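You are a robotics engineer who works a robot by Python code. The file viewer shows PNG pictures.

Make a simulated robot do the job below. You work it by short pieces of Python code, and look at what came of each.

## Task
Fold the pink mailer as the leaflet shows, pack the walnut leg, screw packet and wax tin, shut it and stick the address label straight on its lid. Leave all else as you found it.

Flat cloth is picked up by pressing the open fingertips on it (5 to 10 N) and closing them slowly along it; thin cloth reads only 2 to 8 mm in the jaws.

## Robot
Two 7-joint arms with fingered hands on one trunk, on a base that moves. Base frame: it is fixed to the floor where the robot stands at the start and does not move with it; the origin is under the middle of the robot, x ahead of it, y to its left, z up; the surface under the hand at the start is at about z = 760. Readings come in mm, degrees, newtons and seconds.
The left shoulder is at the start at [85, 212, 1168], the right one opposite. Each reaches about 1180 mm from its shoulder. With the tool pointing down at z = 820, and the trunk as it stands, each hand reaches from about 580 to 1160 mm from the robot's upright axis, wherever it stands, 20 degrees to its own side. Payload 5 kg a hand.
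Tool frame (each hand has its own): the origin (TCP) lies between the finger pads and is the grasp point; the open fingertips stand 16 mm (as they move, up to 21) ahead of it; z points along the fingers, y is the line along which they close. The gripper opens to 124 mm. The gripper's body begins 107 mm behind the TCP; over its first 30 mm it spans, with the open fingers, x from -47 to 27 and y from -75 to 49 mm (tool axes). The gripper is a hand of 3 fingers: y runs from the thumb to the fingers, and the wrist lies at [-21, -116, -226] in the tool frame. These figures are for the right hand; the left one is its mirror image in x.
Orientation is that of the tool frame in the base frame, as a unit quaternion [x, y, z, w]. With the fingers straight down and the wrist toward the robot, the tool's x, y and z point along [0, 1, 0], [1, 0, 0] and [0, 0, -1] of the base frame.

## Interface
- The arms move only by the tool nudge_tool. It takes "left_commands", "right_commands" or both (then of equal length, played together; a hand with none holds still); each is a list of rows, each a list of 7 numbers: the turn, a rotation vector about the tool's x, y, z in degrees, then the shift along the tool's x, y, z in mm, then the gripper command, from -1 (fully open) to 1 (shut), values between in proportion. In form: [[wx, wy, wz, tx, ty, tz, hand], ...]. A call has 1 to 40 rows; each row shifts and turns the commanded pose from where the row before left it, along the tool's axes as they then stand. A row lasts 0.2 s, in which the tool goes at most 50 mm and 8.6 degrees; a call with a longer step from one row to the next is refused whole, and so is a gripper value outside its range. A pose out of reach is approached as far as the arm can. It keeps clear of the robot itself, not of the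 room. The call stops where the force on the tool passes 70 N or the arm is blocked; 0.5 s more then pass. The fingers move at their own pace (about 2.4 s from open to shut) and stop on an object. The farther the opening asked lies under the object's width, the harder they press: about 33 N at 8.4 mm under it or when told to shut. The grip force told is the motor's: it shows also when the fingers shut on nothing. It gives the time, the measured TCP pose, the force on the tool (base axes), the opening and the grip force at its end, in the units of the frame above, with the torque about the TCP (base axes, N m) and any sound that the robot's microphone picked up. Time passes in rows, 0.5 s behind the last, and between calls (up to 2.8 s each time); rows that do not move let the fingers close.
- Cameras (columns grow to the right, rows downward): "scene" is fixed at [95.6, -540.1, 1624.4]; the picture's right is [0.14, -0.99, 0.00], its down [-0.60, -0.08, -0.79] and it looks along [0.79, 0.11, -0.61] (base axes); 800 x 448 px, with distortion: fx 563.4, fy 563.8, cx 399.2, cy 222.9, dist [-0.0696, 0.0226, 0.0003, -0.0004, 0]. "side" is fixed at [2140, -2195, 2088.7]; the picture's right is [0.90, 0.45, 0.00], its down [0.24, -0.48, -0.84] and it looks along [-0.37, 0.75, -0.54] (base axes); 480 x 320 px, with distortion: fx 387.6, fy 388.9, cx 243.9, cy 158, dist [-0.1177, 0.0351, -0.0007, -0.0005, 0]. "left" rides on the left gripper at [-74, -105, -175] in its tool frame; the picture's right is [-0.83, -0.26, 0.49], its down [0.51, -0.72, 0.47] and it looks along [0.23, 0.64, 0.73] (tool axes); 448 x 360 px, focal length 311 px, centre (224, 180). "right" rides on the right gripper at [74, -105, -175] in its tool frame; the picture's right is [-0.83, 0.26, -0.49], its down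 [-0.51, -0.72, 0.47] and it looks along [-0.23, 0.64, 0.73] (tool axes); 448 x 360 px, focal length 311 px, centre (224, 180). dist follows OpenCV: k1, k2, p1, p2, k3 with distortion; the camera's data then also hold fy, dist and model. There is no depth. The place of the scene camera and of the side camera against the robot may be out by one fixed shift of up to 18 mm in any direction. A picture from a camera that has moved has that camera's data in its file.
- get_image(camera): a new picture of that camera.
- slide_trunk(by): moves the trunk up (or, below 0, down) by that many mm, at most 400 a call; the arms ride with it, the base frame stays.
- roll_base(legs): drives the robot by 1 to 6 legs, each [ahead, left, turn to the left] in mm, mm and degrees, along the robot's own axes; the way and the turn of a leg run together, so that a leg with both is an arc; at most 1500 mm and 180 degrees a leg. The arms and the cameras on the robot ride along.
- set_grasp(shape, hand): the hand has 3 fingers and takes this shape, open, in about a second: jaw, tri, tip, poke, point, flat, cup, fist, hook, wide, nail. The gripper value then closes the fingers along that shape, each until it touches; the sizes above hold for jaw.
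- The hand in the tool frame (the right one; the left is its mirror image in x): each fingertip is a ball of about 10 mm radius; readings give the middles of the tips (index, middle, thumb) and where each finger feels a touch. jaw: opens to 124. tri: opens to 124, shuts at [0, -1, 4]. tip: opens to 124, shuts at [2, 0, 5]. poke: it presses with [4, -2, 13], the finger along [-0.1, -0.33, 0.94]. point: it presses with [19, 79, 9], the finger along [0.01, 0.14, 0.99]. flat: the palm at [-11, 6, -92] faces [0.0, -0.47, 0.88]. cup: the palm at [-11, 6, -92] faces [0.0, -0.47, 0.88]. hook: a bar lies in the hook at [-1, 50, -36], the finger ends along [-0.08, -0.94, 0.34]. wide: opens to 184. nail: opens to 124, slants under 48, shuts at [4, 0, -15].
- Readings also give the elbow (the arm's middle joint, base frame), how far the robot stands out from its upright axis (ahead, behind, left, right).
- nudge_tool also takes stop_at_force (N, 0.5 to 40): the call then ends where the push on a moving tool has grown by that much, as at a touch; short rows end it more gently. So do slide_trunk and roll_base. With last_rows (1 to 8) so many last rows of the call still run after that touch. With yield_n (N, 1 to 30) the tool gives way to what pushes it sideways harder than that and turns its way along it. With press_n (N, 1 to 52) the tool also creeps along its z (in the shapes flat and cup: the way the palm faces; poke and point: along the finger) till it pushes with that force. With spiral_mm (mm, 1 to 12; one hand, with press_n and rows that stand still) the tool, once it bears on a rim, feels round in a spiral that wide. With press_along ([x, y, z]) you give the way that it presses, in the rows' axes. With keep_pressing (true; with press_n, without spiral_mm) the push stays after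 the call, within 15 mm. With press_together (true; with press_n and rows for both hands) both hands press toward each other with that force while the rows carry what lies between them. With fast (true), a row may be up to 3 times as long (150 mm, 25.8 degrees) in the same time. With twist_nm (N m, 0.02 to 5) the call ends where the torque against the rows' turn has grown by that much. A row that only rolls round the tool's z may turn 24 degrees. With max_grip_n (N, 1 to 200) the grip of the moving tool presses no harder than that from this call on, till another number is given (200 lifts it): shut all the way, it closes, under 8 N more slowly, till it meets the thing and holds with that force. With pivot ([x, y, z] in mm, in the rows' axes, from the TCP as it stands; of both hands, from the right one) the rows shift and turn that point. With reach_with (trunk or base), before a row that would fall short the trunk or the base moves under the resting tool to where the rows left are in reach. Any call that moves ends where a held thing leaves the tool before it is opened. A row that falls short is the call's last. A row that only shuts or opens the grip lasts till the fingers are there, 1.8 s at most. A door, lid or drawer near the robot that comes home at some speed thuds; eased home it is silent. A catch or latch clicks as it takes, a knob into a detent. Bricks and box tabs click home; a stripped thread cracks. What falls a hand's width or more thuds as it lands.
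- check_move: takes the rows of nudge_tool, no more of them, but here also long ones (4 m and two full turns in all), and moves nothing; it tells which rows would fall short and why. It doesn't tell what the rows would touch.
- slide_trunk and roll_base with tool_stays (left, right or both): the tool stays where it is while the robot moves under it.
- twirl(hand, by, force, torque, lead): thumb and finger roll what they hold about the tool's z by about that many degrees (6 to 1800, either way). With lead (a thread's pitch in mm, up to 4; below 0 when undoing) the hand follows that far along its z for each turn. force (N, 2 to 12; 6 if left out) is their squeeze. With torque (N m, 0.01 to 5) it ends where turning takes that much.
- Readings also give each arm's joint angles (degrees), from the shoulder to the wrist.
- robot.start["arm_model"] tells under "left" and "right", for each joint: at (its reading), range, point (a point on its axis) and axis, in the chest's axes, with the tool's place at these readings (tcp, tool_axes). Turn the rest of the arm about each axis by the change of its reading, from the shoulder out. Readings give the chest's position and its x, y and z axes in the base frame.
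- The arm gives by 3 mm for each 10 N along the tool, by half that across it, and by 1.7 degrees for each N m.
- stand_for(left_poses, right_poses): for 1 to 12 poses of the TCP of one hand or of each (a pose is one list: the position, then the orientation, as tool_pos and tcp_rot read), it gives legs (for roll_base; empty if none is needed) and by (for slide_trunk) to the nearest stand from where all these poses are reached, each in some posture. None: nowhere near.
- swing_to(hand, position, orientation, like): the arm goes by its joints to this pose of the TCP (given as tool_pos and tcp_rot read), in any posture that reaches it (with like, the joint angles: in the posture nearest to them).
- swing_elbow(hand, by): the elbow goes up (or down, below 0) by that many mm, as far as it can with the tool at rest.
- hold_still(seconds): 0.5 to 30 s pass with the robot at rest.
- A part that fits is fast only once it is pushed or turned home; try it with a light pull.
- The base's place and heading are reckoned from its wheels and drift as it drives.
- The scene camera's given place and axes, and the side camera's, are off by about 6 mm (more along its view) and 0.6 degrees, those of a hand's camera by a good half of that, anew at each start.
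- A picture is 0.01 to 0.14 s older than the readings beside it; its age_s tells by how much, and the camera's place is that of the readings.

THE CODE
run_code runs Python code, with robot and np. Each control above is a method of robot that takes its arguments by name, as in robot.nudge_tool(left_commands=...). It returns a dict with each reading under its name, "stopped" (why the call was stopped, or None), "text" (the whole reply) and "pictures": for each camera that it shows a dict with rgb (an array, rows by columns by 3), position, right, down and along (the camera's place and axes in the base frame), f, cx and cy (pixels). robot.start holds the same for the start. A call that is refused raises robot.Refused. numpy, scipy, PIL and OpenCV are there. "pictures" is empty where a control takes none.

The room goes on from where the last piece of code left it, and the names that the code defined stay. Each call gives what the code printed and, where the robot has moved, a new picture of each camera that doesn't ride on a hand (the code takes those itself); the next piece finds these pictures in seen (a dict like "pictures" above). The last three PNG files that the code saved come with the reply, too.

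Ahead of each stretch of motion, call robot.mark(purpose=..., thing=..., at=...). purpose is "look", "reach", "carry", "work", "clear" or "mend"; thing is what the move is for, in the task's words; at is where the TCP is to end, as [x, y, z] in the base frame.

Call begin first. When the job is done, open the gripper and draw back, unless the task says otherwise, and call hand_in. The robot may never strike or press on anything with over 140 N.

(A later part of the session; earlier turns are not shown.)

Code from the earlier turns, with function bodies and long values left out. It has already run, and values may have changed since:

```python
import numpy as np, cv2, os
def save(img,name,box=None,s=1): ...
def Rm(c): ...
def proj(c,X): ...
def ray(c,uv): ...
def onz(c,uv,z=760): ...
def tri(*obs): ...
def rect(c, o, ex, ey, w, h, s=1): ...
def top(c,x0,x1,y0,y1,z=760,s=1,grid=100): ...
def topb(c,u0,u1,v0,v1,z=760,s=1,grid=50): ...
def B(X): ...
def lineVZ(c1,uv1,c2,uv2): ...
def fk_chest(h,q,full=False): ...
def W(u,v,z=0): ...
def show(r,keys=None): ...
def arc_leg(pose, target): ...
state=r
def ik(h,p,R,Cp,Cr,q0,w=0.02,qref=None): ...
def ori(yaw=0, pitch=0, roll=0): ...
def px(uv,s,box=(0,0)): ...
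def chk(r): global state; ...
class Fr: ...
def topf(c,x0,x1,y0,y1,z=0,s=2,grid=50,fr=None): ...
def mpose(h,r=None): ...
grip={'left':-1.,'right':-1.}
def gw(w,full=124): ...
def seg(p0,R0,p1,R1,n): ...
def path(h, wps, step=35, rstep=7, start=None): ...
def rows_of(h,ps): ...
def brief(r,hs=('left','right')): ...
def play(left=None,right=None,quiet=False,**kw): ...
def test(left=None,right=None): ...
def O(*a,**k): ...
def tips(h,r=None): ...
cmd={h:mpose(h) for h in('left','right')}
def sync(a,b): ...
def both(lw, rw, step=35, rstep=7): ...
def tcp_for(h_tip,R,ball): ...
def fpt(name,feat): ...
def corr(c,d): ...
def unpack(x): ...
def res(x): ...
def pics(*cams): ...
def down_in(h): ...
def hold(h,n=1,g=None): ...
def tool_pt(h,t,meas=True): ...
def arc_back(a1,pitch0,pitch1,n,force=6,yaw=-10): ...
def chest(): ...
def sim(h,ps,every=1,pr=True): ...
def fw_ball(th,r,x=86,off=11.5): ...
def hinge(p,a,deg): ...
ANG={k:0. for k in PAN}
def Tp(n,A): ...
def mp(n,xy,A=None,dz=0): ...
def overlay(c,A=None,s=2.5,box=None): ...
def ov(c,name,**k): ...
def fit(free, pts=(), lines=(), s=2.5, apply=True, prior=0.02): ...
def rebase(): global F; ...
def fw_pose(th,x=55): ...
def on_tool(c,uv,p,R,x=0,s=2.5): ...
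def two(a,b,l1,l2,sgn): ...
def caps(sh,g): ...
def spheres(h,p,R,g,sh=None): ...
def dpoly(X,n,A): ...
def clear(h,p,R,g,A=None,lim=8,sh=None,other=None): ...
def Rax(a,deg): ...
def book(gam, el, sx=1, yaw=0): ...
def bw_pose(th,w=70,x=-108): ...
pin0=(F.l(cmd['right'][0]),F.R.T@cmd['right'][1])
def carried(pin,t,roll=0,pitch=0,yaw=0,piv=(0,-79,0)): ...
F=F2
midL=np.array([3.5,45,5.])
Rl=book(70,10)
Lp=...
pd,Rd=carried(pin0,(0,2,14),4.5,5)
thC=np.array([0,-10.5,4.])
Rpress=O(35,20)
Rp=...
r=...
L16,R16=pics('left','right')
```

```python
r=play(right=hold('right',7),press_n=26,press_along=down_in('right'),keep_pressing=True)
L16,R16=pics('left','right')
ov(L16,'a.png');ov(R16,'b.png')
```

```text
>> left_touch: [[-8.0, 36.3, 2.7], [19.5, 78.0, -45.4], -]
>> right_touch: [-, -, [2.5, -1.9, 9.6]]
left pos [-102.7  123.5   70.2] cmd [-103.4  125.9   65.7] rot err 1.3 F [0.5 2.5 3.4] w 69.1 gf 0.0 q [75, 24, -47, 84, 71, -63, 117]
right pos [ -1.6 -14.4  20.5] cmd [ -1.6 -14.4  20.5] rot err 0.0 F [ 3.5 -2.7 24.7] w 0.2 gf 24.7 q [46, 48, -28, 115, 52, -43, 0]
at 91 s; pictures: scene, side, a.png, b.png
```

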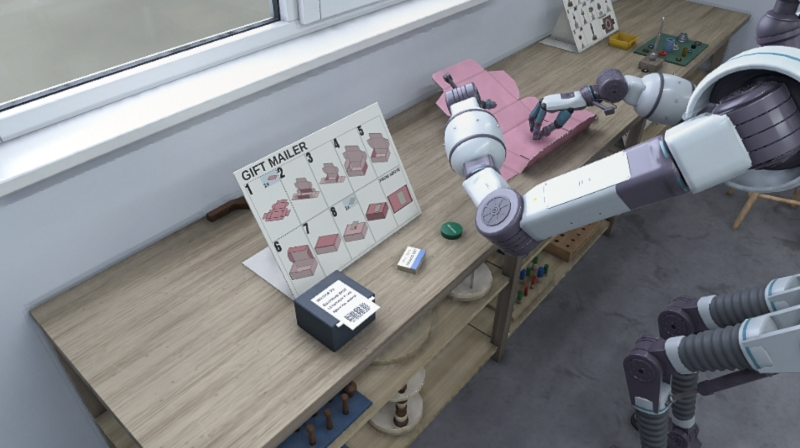

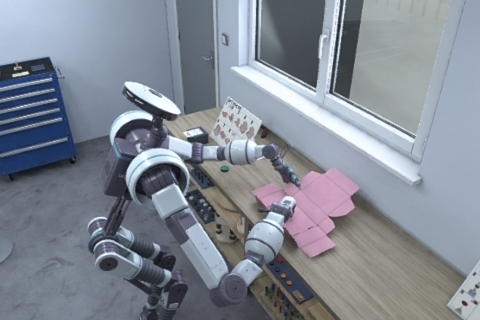

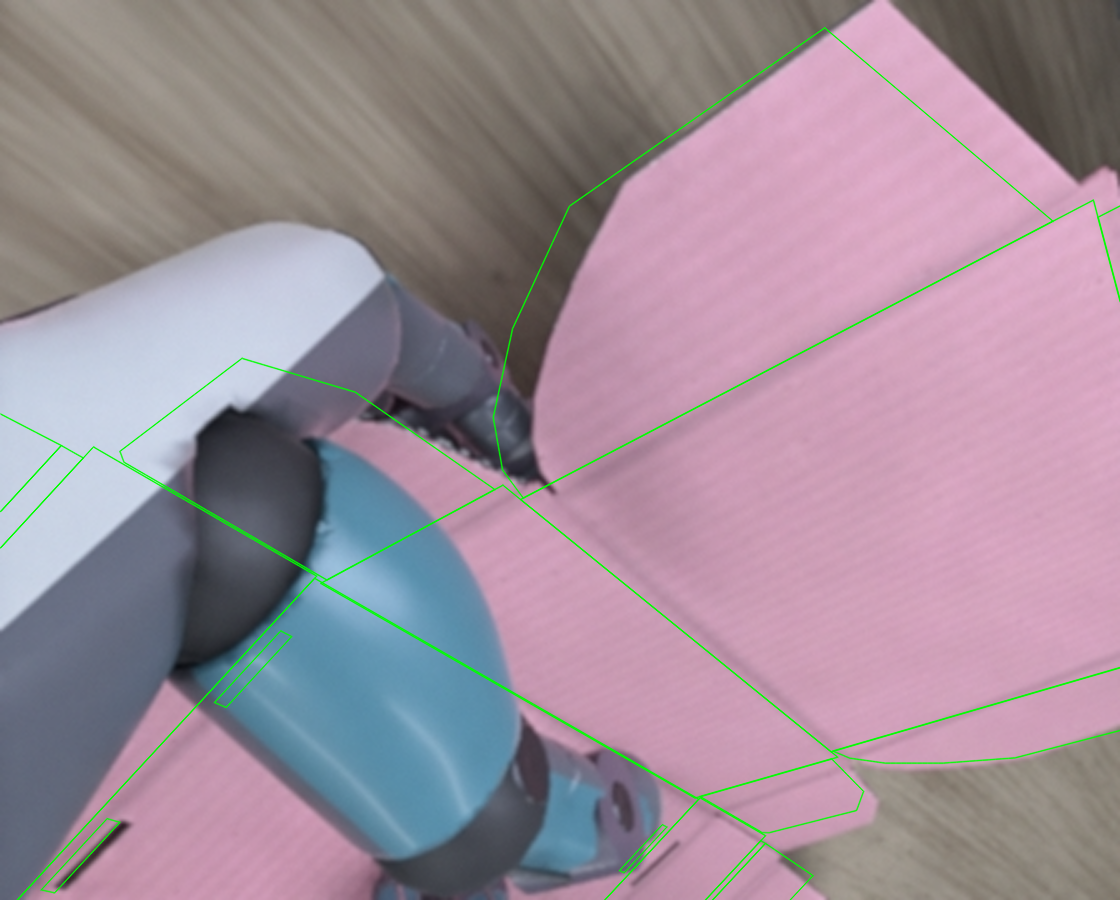

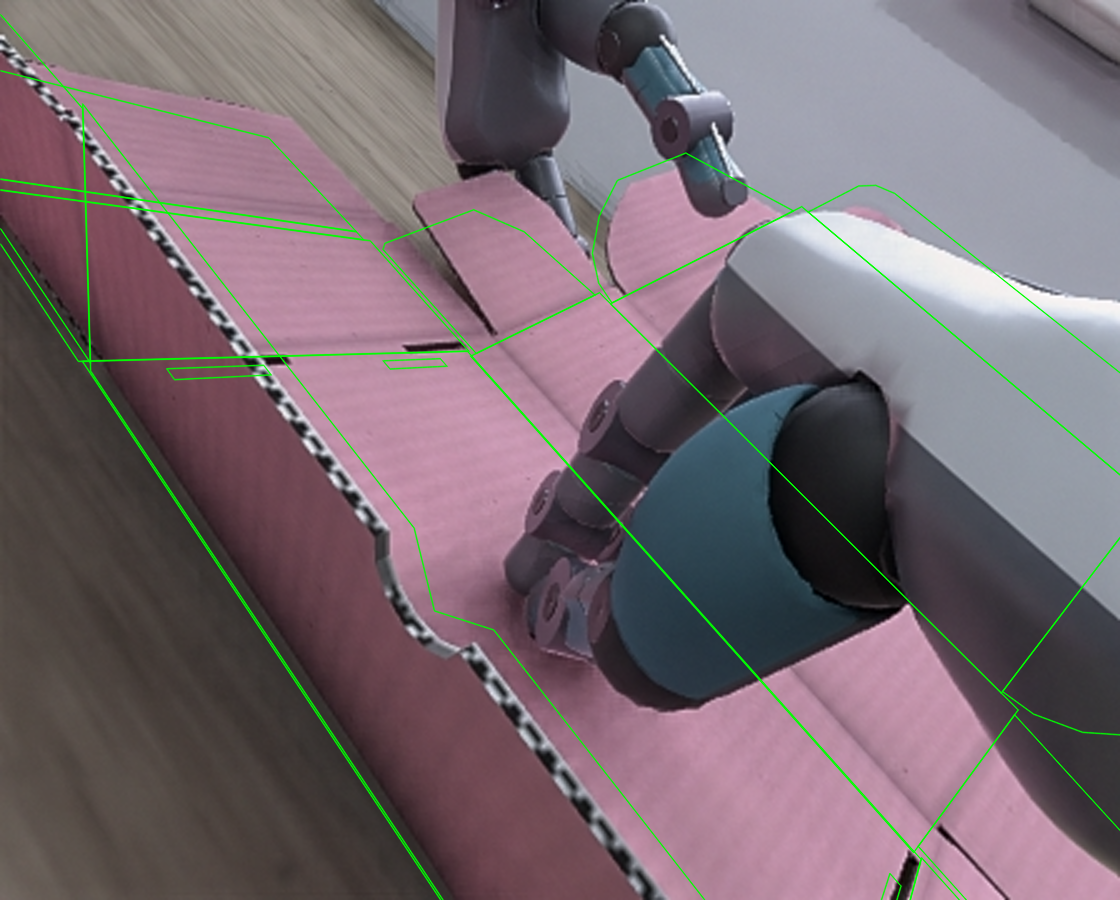

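```python
fit(['x','y','z','yaw','rx','ry','fw','bw','lid','eBL'],[(L16,'base',(124.5,81),(718,816)),(L16,'bw',(-117,156),(556,493)),(L16,'bw',(121,155),(842,762)),(L16,'lid',(-115,310),(1105,167)),(L16,'wL',(-181,278),(885,-3)),(L16,'wL',(-181,222),(626,183)),(L16,'base',(-119.7,-26),(124,823)),(L16,'base',(119.7,58),(677,843)),(L16,'base',(119.7,26),(632,885)),
 (R16,'eBL',(-197,136.4),(503,171)),(R16,'eBL',(-196,84),(414,200)),(R16,'base',(-124.5,81),(494,334)),(R16,'base',(-119.7,58),(463,345)),(R16,'base',(-119.7,26),(403,349)),(R16,'base',(-119.7,-26),(289,359)),(R16,'fw',(-10,-154),(386,526)),(R16,'fw',(10,-154),(473,645)),(R16,'base',(124.5,81),(939,828)),(R16,'base',(119.7,58),(913,853)),(R16,'iL',(-280.4,73),(291,119))],prior=0.05)
ov(L16,'a.png');ov(R16,'b.png')
for n,xy in [('bw',(-123,156)),('base',(-126,79)),('base',(126,79)),('base',(-126,-79)),('base',(126,-79))]: print(n,xy,mp(n,xy).round())
print(tips('left'),tips('right'))
```

```text
{'x': 1.3, 'y': -4.1, 'z': 6.4, 'yaw': -1.0, 'rx': 3.4, 'ry': 0.4, 'fw': 71.4, 'bw': 23.0, 'lid': -2.5, 'eBL': 13.3} res [-1.8 -2.2 -2.4  0.7  3.1  0.1  3.2 -0.2 -3.8 -0.1 -1.2 -0.5 -0.6 -0.1
 -0.4 -1.6 -0.7 -1.2  1.1  0.7  0.3 -0.   0.7  0.1  1.2 -0.4  1.9 -0.5
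 -0.7 -1.5  1.1  2.  -2.4 -3.1  2.8  5.1  2.9  6.2  0.9  0.1]
bw (-123, 156) [[-119.  145.   46.]]
base (-126, 79) [[-123.   77.   12.]]
base (126, 79) [[129.  73.  10.]]
base (-126, -79) [[-126.  -81.    3.]]
base (126, -79) [[126. -85.   1.]]
[[-104.92998489  146.17412082   32.34960096]
 [-106.56116081  124.62722894   22.16330058]
 [ -91.72687086  107.56935204  110.52088473]] [[-13.40705862 -12.36908628  18.1292062 ]
 [  7.59956563  -1.22308928  19.03390964]
 [ -0.01964213 -14.92743759  18.83766806]]
at 91 s; pictures: a.png, b.png
```

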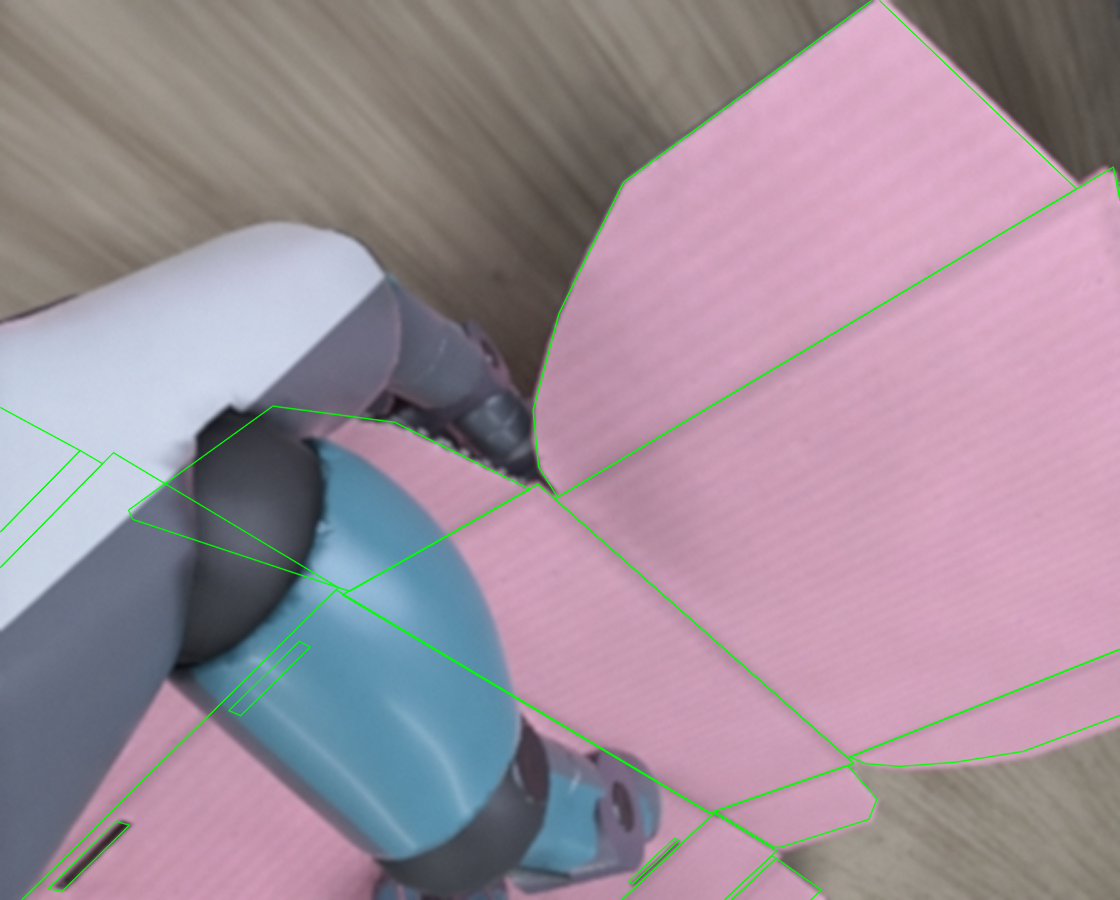

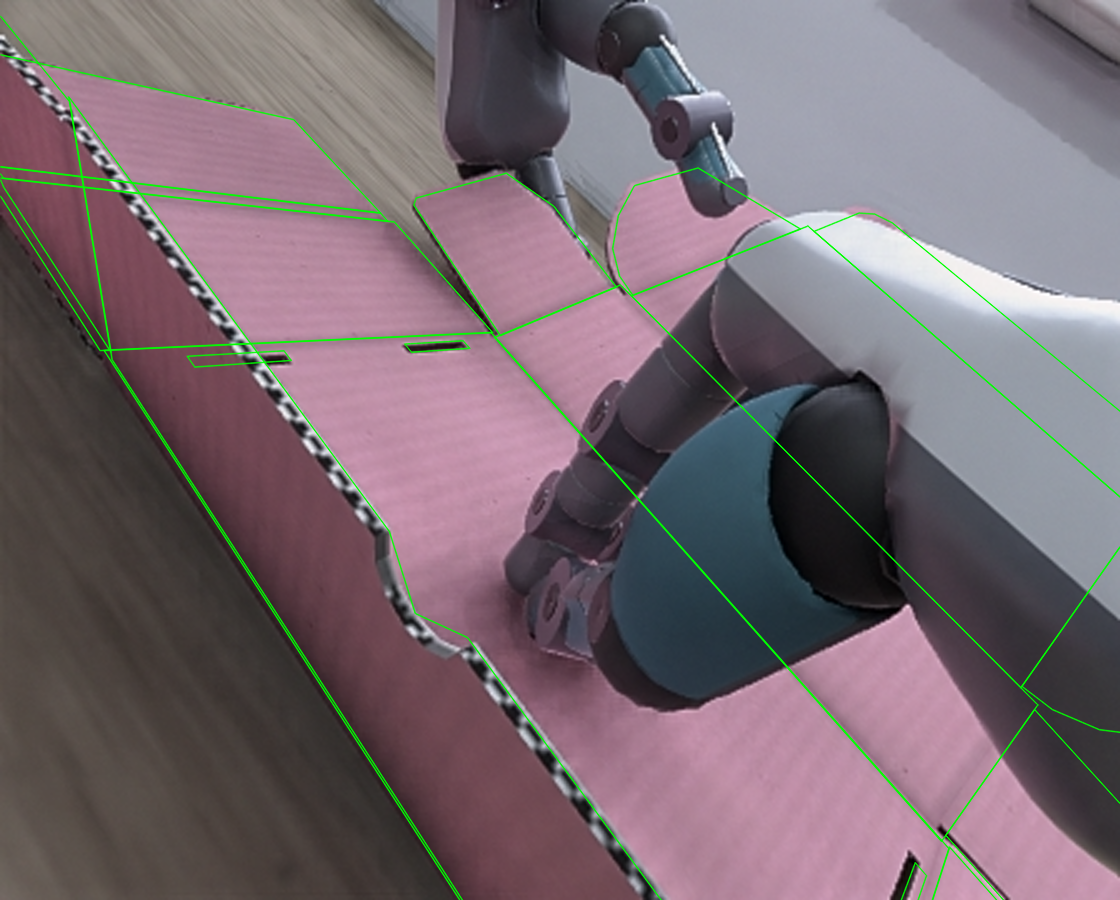

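```python
rebase();ANG.update(z=0,rx=0,ry=0,lid=0,eBL=0)
_two=two
def two(a,b,l1,l2,sgn):
    if l1==58 and l2==30: l1,l2=61,33
    return _two(a,b,l1,l2,sgn)
def bw_pose(th,w=70,x=-104):
    a=np.radians(th);gam=np.interp(th,[30,90,135],[64,5,-15]);el=np.interp(th,[30,90,135],[10,22,30]);R=book(gam,el)
    r_=np.interp(th,[30,60,90,135],[62,56,56,54]);h=w/2+10
    c=np.array([x,79+r_*np.cos(a)+11*np.sin(a),-1+r_*np.sin(a)-11*np.cos(a)])
    tp=[np.array([-9,h,5.]),np.array([16,h,5.])];nrm=F.R@np.array([0,-np.sin(a),np.cos(a)])
    mid=(tp[0]+tp[1])/2;ex=max((R@(t-mid))@nrm for t in tp)
    return (F.w(c)-R@mid-nrm*ex,R,gw(w))
for th in(40,60,90,110,120,135):
    A=dict(ANG);A['bw']=th;print(th,F.l(bw_pose(th)[0]).round(),clear('left',*bw_pose(th),A,lim=4),'|',{k:v for k,v in clear('right',*mpose('right'),1.,A).items() if 'base' not in k and 'table' not in k})
Lp=path('left',[bw_pose(t) for t in range(40,106,8)],step=15)
test(Lp)
robot.mark(purpose='work',thing='pink mailer back wall',at=list(bw_pose(135)[0]))
r=play(left=Lp+[Lp[-1]]*3)
print(np.array(r['left_mean force'])@F.R)
L17,R17=pics('left','right')
ANG['bw']=102
ov(L17,'a.png');ov(R17,'b.png')
```

```text
40 [-101.  109.   67.] {'index/bw': -2, 'middle/bw': -3, 'index/lid': 1, 'index/eBL': -2, 'middle/eBL': -13, 'index/wL': -1} | {}
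60 [-101.   82.   70.] {'index/bw': -1, 'middle/bw': -3, 'index/lid': 1, 'index/eBL': -1, 'middle/eBL': -11, 'index/wL': 1} | {}
90 [-106.   47.   64.] {'index/bw': 2, 'middle/bw': 0, 'index/lid': 2, 'index/eBL': 3, 'middle/eBL': -1, 'index/wL': 2} | {}
110 [-108.   28.   58.] {'middle/bw': 0, 'middle/eBL': 2} | {}
120 [-110.   20.   53.] {'middle/bw': 0, 'middle/eBL': 3} | {'index/lid': 5, 'middle/lid': -8, 'palm/lid': -13}
135 [-112.    8.   44.] {'middle/bw': 0, 'thumb/wL': 3} | {'middle/bw': 2, 'heel/lid': -19, 'index/lid': -12, 'middle/lid': -10, 'palm/lid': -18, 'thumb/lid': 3, 'heel/tuck': -17, 'palm/tuck': 3, 'wrist/tuck': -26, 'heel/wR': 0}
check(17 rows): every row is in reach
left fingertips at the last pose, as now bent (base frame): [[1645.0, -638.0, 830.0], [1638.0, -631.0, 808.0], [1589.0, -707.0, 822.0]]
>> left_touch: [-, [16.8, 37.3, 5.4], -]
>> right_touch: [-, -, [2.5, -1.0, 9.2]]
left pos [-106.9   32.2   63.6] cmd [-107.5   33.6   60.4] rot err 0.3 F [ 1.2  5.1 -0.7] w 68.4 gf 0.0 q [65, 36, -56, 104, 41, -24, 82]
right pos [ -2.  -11.   15.7] cmd [ -2.7 -10.4  20.5] rot err 0.0 F [ 3.6 -3.6 25.2] w 0.2 gf 25.1 q [46, 48, -28, 114, 51, -43, 0]
[ 0.89667223  4.86091338 -1.12      ]
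at 96 s; pictures: scene, side, a.png, b.png
```

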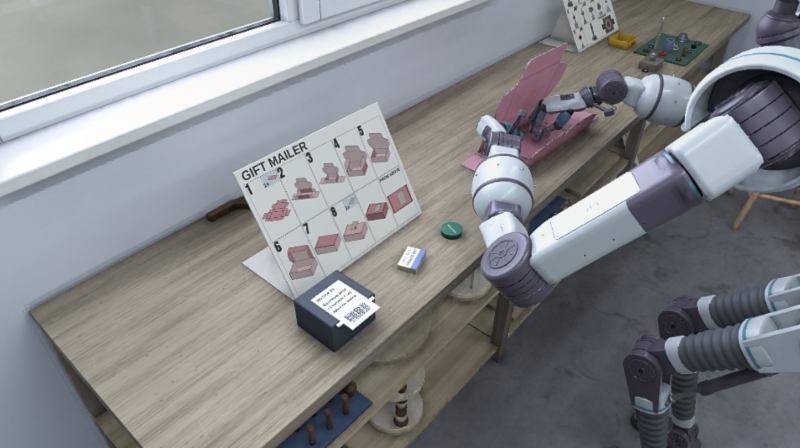

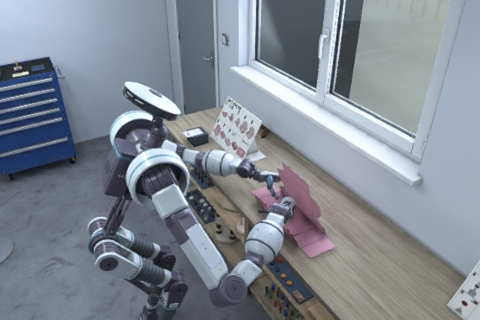

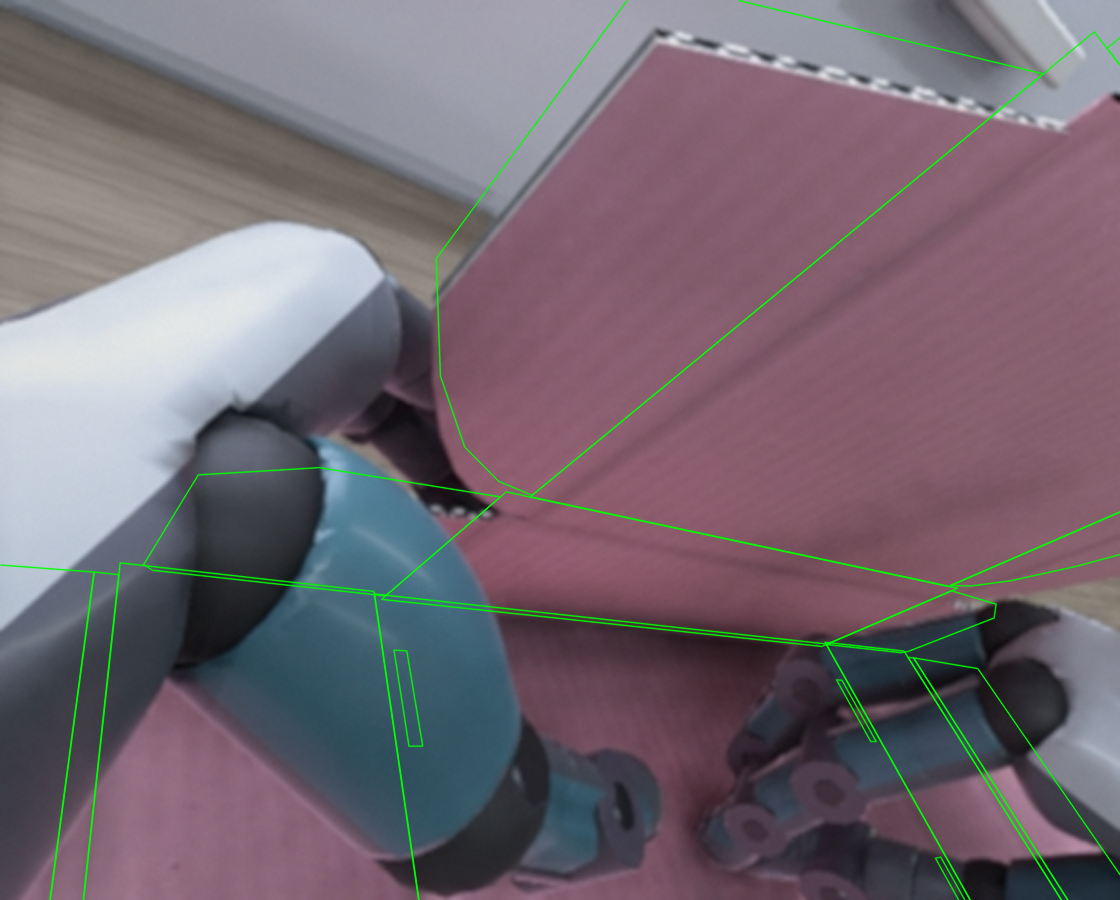

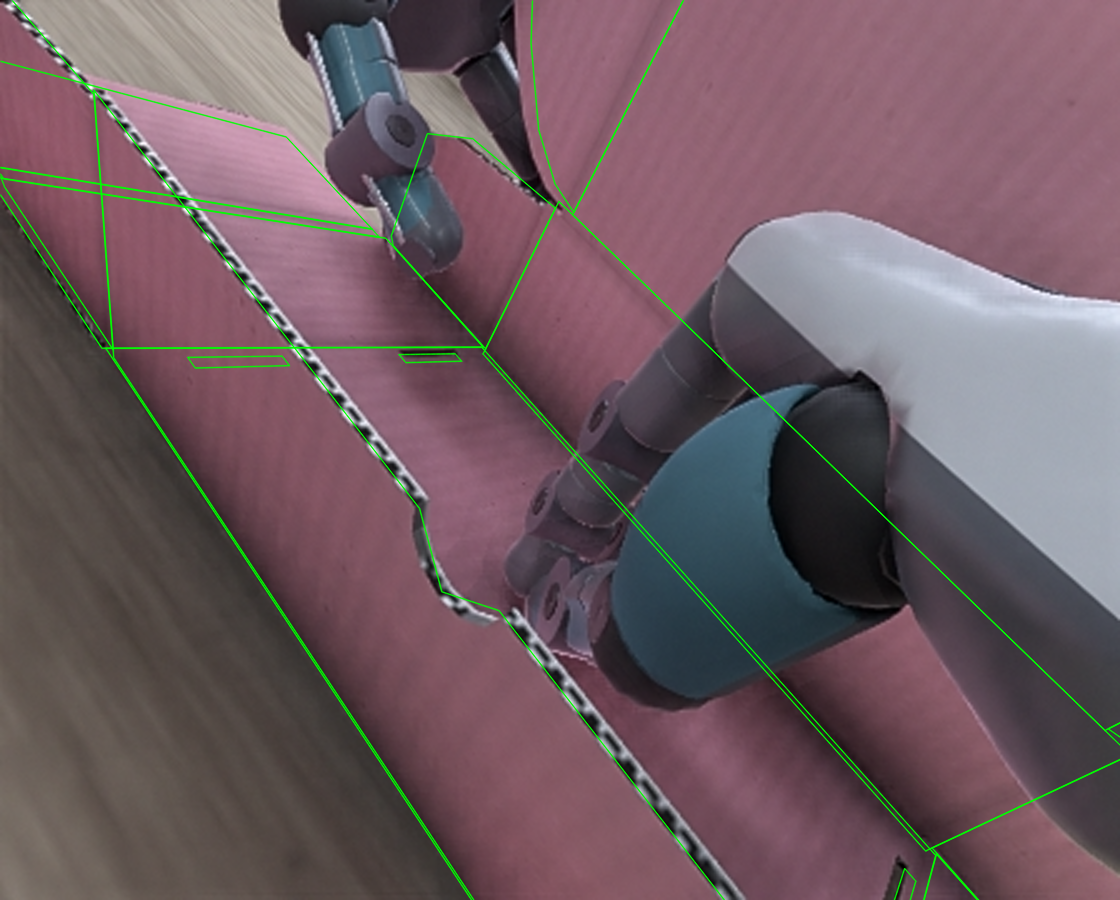

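```python
tipC=np.array([0,3,4.]);c0=tool_pt('right',tipC);print(c0,state['right_fingertips'])
for yaw,pit,dl in[(35,20,0),(35,20,15),(35,20,25),(60,25,20),(60,25,30),(75,30,25),(75,30,35),(75,40,30),(90,35,35)]:
    R=F.R@Rax((1,0,0),dl)@ori(yaw,pit);p=tcp_for(tipC,R,c0)
    out=[]
    for th in(128,135):
        A=dict(ANG);A['bw']=th;out.append({k:v for k,v in clear('right',p,R,1.,A,lim=2).items() if 'base' not in k and 'table' not in k})
    q,ep,er=ik('right',p,R,*chest(),state['right_joint angles'])
    print(yaw,pit,dl,out,q.round(),round(ep))
```

```text
[-4.43038385 -7.5811193  13.00450913] [[8.6, 8.9, 5.0], [-15.1, 4.7, 3.3], [-1.0, -1.8, 1.1]]
35 20 0 [{'index/lid': -12, 'middle/lid': -12, 'palm/lid': -18, 'wrist/tuck': -1}, {'middle/bw': 1, 'heel/lid': -15, 'index/lid': -12, 'middle/lid': -13, 'palm/lid': -18, 'heel/tuck': -13, 'wrist/tuck': -27}] [ 46.  48. -28. 115.  50. -44.   1.] 0
35 20 15 [{'thumb/fw': 0, 'middle/lid': -3, 'palm/lid': -6}, {'thumb/fw': 0, 'index/lid': -10, 'middle/lid': -12, 'palm/lid': -18}] [ 37.  46. -23. 117.  40. -29.  -4.] 0
35 20 25 [{'heel/fw': 1, 'thumb/fw': -17}, {'heel/fw': 1, 'thumb/fw': -17, 'middle/lid': -6, 'palm/lid': -9}] [ 31.  43. -21. 116.  36. -19. -10.] 0
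60 25 20 [{'palm/lid': 0}, {'middle/lid': -13, 'palm/lid': -17}] [ 37.  39. -13. 107.  90. -44. -70.] 0
60 25 30 [{'heel/fw': -13, 'palm/fw': 1, 'thumb/fw': -10, 'heel/eFR': -10}, {'heel/fw': -13, 'palm/fw': 1, 'thumb/fw': -10, 'palm/lid': -3, 'heel/eFR': -10}] [ 73.  65. -75. 107.  20.  13.  14.] 0
75 30 25 [{'wrist/eFR': 0, 'wrist/wR': -1}, {'heel/lid': -3, 'middle/lid': -8, 'palm/lid': -15, 'wrist/eFR': 0, 'heel/wR': -5, 'palm/wR': -1, 'wrist/wR': -17}] [ 41.  32.  -7.  99.  99. -64. -91.] 0
75 30 35 [{'heel/fw': -2, 'thumb/fw': 1, 'heel/eFR': -4, 'wrist/eFR': -9}, {'heel/fw': -2, 'thumb/fw': 1, 'heel/eFR': -4, 'wrist/eFR': -9, 'wrist/wR': 0}] [ 79.  64. -79. 100.  -4.  29.  29.] 0
75 40 30 [{'heel/eFR': -7, 'cam/eFR': -8, 'wrist/eFR': -23}, {'palm/lid': 0, 'heel/eFR': -7, 'cam/eFR': -8, 'wrist/eFR': -23}] [  40.   23.    1.   93.  106.  -74. -104.] 0
90 35 35 [{'cam/eFR': -8, 'heel/wR': -1, 'wrist/wR': -13}, {'heel/lid': -10, 'palm/lid': -11, 'cam/eFR': -8, 'heel/wR': -22, 'palm/wR': -13, 'wrist/wR': -14}] [  46.   30.   -7.   92.  103.  -79. -109.] 0
at 96 s; pictures: none, as the robot has not moved
```

```python
cmd['right']=mpose('right')
R1=F.R@Rax((1,0,0),18)@ori(38,20)
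Rp=path('right',[(tcp_for(tipC,R1,c0+[0,-2,1.5]),R1,None,5)])
r=play(right=Rp+[Rp[-1]]*2,press_n=15,press_along=[float(x) for x in R1.T@np.array([0,0,-1.])],keep_pressing=True)
def bw2(th,dr=0):
    p,R,g=bw_pose(th);a=np.radians(th);return (p+F.R@np.array([0,np.cos(a),np.sin(a)])*dr,R,g)
Lp=path('left',[bw2(112,3),bw2(120,4),bw2(127,1)],step=10)
r=play(left=Lp+[Lp[-1]]*3)
print(np.array(r['left_mean force'])@F.R,np.array(r['right_mean force'])@F.R)
L17,R17=pics('left','right')
ANG['bw']=124
ov(L17,'a.png');ov(R17,'b.png')
```

```text
>> left_touch: [-, [17.3, 38.1, 6.6], -]
left pos [-107.    32.5   63.7] cmd [-107.5   33.6   60.4] rot err 0.3 F [0.5 3.8 1.3] w 68.7 gf 0.0 q [65, 36, -55, 104, 41, -24, 82]
right pos [ -3.9 -13.7  15. ] cmd [ -3.9 -13.7  15. ] rot err 0.0 F [ 0.4 -3.7 13.7] w 0.2 gf 24.8 q [37, 48, -26, 116, 43, -24, -8]
>> left_touch: [-, [17.9, 37.7, 6.1], -]
left pos [-111.2   11.7   54. ] cmd [-111.    13.3   50.1] rot err 0.4 F [1.4 1.7 0.8] w 69.0 gf 0.0 q [65, 38, -59, 105, 38, -18, 75]
right pos [ -3.8 -13.9  14.9] cmd [ -3.9 -13.7  15. ] rot err 0.0 F [ 0.5 -2.8 13.3] w 0.2 gf 25.0 q [37, 48, -26, 116, 43, -24, -8]
[1.24228051 3.46572346 1.82      ] [ 1.06600706 -3.68822843 14.22      ]
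at 99 s; pictures: scene, side, a.png, b.png
```

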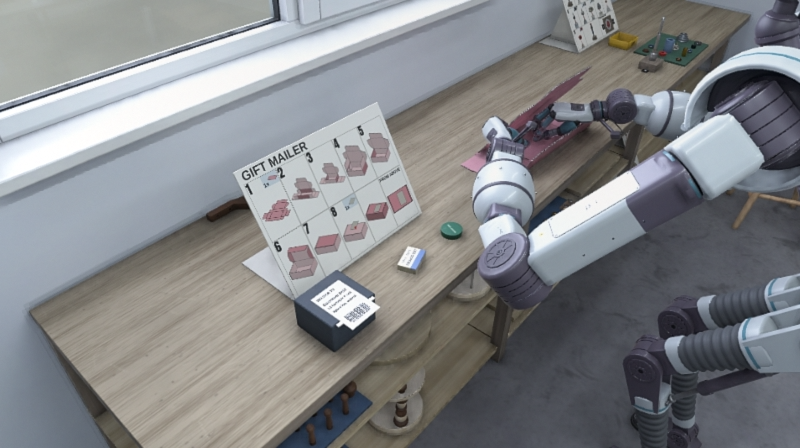

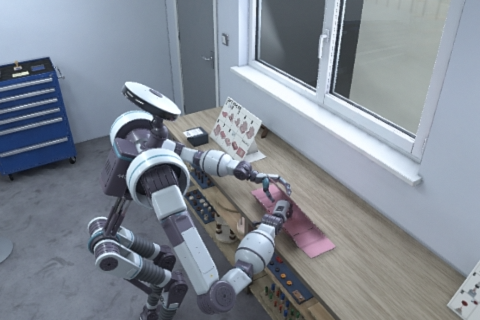

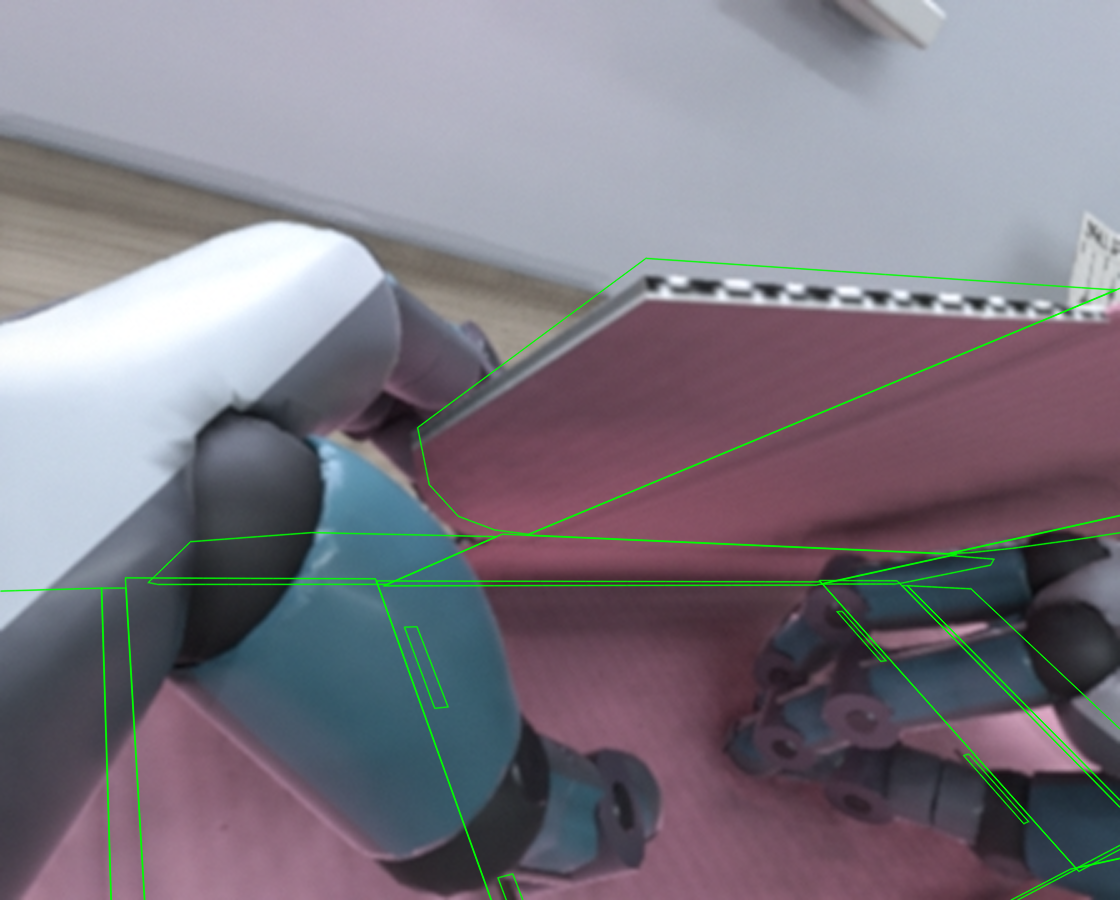

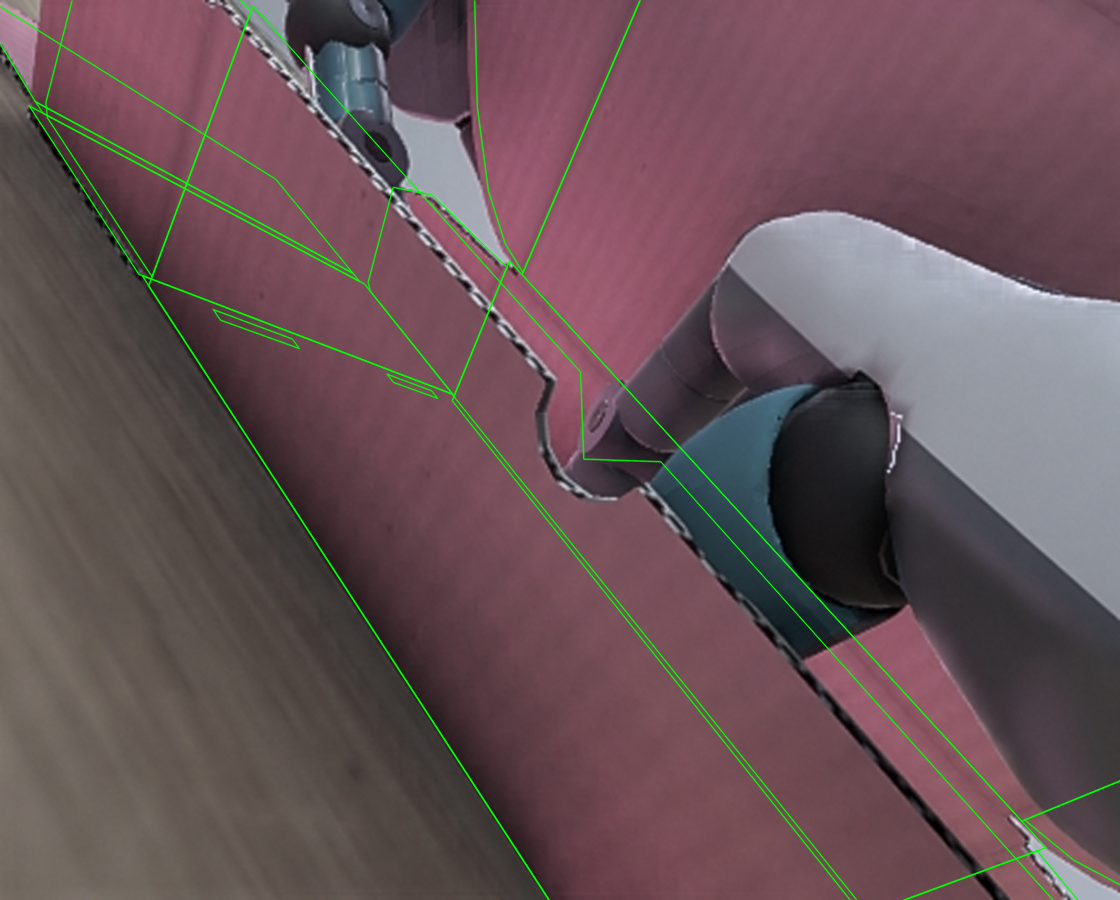

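```python
cmd['right']=mpose('right');p0,R0=cmd['right']
Lp=path('left',[bw2(129,-3),bw2(131,-7)],step=3)
Rp=path('right',[(p0+F.R@np.array([4,0,12]),R0,None,2),(p0+F.R@np.array([225,-2,14]),R0)],step=40)
Rp=[(p0,R0,grip['right'])]*1+Rp
A=dict(ANG);A['bw']=126;A['fw']=70
for i in range(0,len(Rp),2): print(clear('right',*Rp[i],A,lim=1))
test(Lp,Rp)
robot.mark(purpose='clear',thing='pink mailer base',at=list(Rp[-1][0]))
r=play(Lp,Rp+[Rp[-1]]*2)
print(np.array(r['left_mean force'])@F.R,np.array(r['right_mean force'])@F.R)
L17,R17=pics('left','right')
ANG['bw']=128
ov(L17,'a.png');ov(R17,'b.png')
```

```text
{'thumb/base': -5, 'thumb/fw': -4, 'thumb/table': -3}
{'palm/lid': -1}
{'palm/lid': -1}
{'palm/wR': -1}
{}
check(9 rows): every row is in reach
left fingertips at the last pose, as now bent (base frame): [[1634.0, -655.0, 819.0], [1628.0, -645.0, 799.0], [1572.0, -716.0, 795.0]]
right fingertips at the last pose, as now bent (base frame): [[1846.0, -887.0, 783.0], [1870.0, -891.0, 787.0], [1856.0, -896.0, 783.0]]
left pos [-111.6   13.5   42.5] cmd [-111.7   15.4   41.4] rot err 0.2 F [-0.8  0.1  0.7] w 68.9 gf 0.0 q [66, 38, -60, 104, 39, -16, 73]
right pos [220.6 -13.   21.9] cmd [221.2 -15.9  28.9] rot err 0.4 F [-0.1  0.   0.1] w 0.2 gf 24.9 q [86, 80, -89, 103, 40, 14, 21]
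[-0.33923184  0.0303605  -0.57      ] [ 0.30644528 -0.38352483 -0.22      ]
at 102 s; pictures: scene, side, a.png, b.png
```

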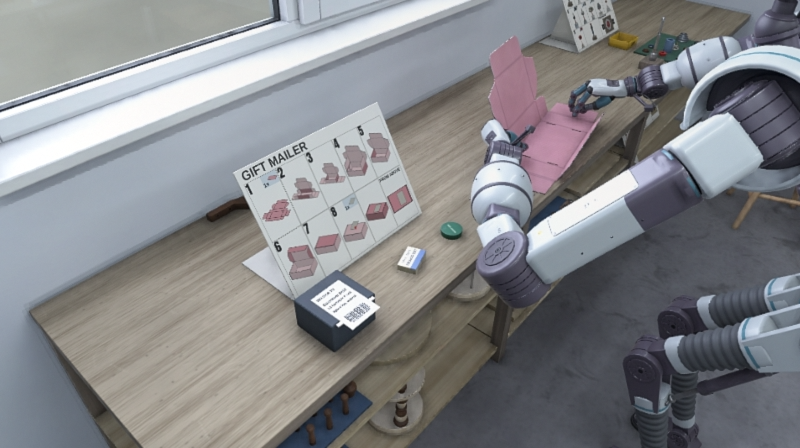

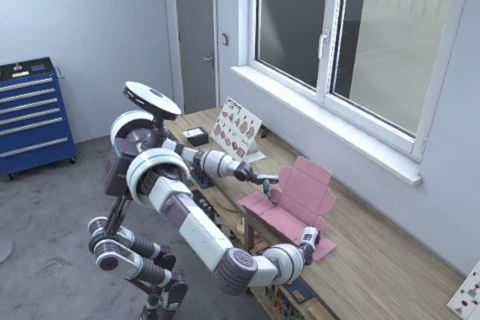

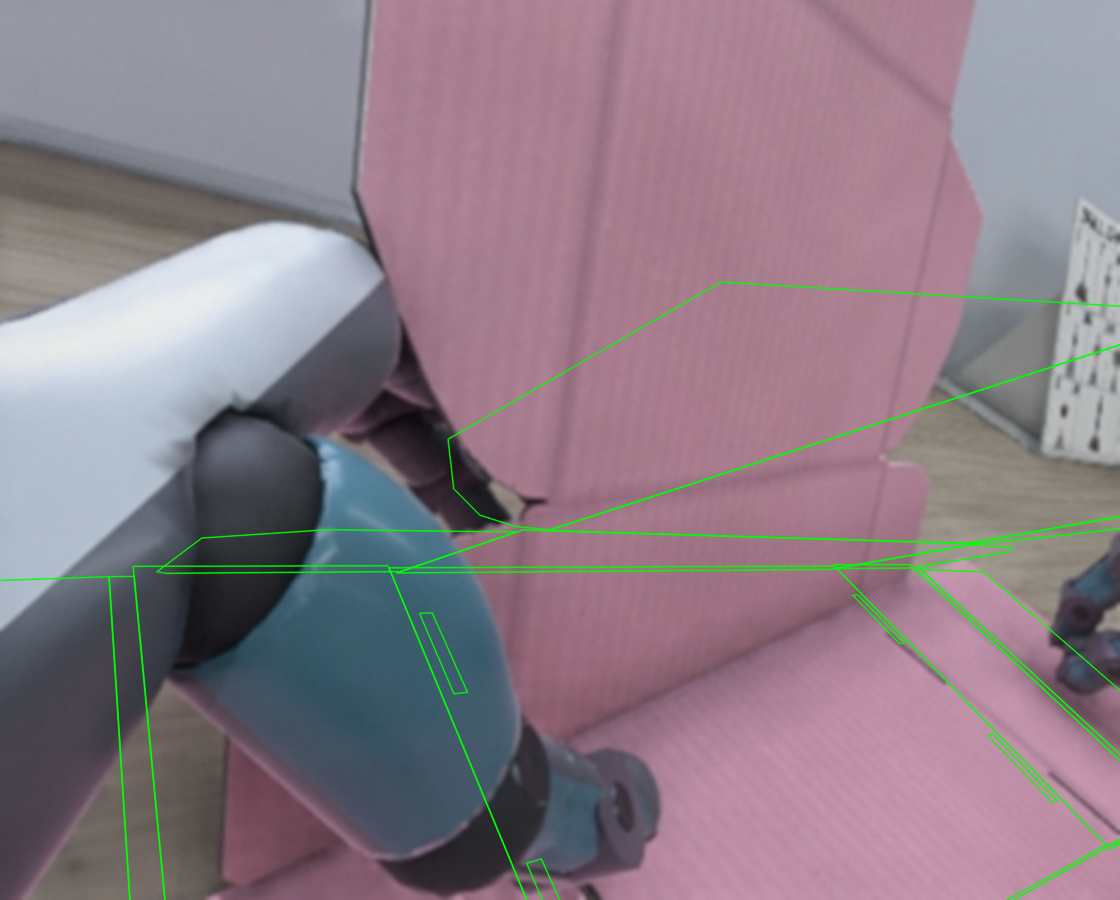

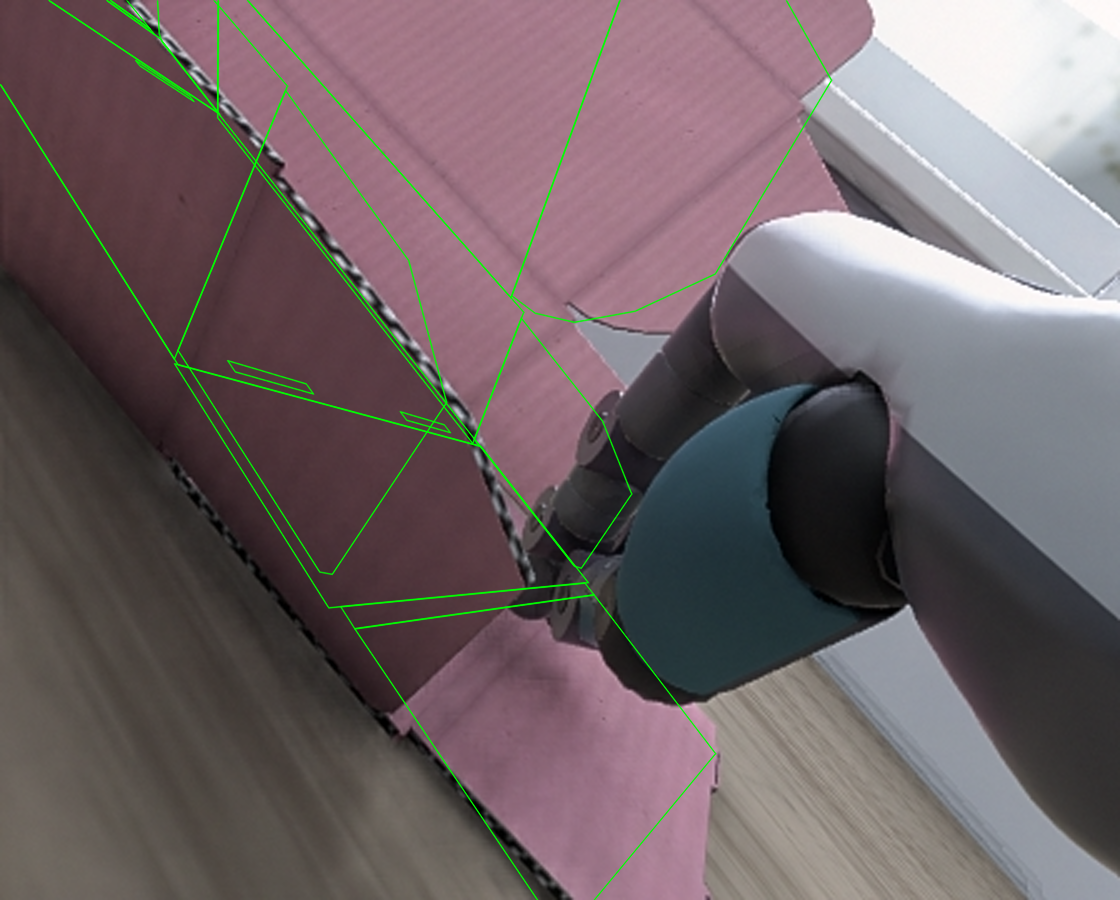

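```python
ANG.update(x=10,y=-45,yaw=14,bw=66,fw=72)
fit(['x','y','yaw','fw','bw','lid'],[(L17,'bw',(-116,156),(546,500)),(L17,'bw',(121,155),(884,458)),(L17,'lid',(115,310),(951,118)),(L17,'wL',(-181,222),(356,188)),(L17,'wR',(181,278),(982,212)),(L17,'base',(119.7,58),(886,634)),(L17,'base',(119.7,26),(947,683)),(L17,'base',(119.7,-26),(1050,773)),(L17,'base',(-119.7,58),(587,888)),(L17,'eBL',(-196,84),(226,880)),
 (R17,'bw',(116,156),(568,304)),(R17,'lid',(115,310),(803,103)),(R17,'fw',(123,-154),(280,163)),(R17,'fw',(123,-80),(165,450)),(R17,'eFR',(197,-136.4),(533,582)),(R17,'oR',(202,-80),(398,738))],prior=0.01)
ov(L17,'a.png');ov(R17,'b.png')
print(tips('left'),tips('right'),state['right_elbow'])
```

```text
{'x': 19.4, 'y': -50.5, 'yaw': 13.5, 'fw': 63.7, 'bw': 64.0, 'lid': 2.8} res [  0.6   0.3   0.4  -2.2   2.1  -2.9  -2.8   0.8  -0.4  -0.2   2.6  -1.5
   1.2  -1.3   2.3  -1.  -12.2 -20.1   4.3   4.5   0.4   0.9   1.6   1.3
  -2.3  -2.5   0.8  -2.3   2.6  -2.3   3.3   0.1]
[[ -97.34698309   54.84939971   56.87277113]
 [-110.78371918   60.02852532   35.8870431 ]
 [-113.73242426  -29.92091848   31.98541548]] [[212.72039248 -16.49110893  17.5431585 ]
 [228.66116491   2.7803284   25.67663731]
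 [221.64486103  -9.41320117  24.5150365 ]] [1755.1, -1484.8, 1138.4]
at 102 s; pictures: a.png, b.png
```

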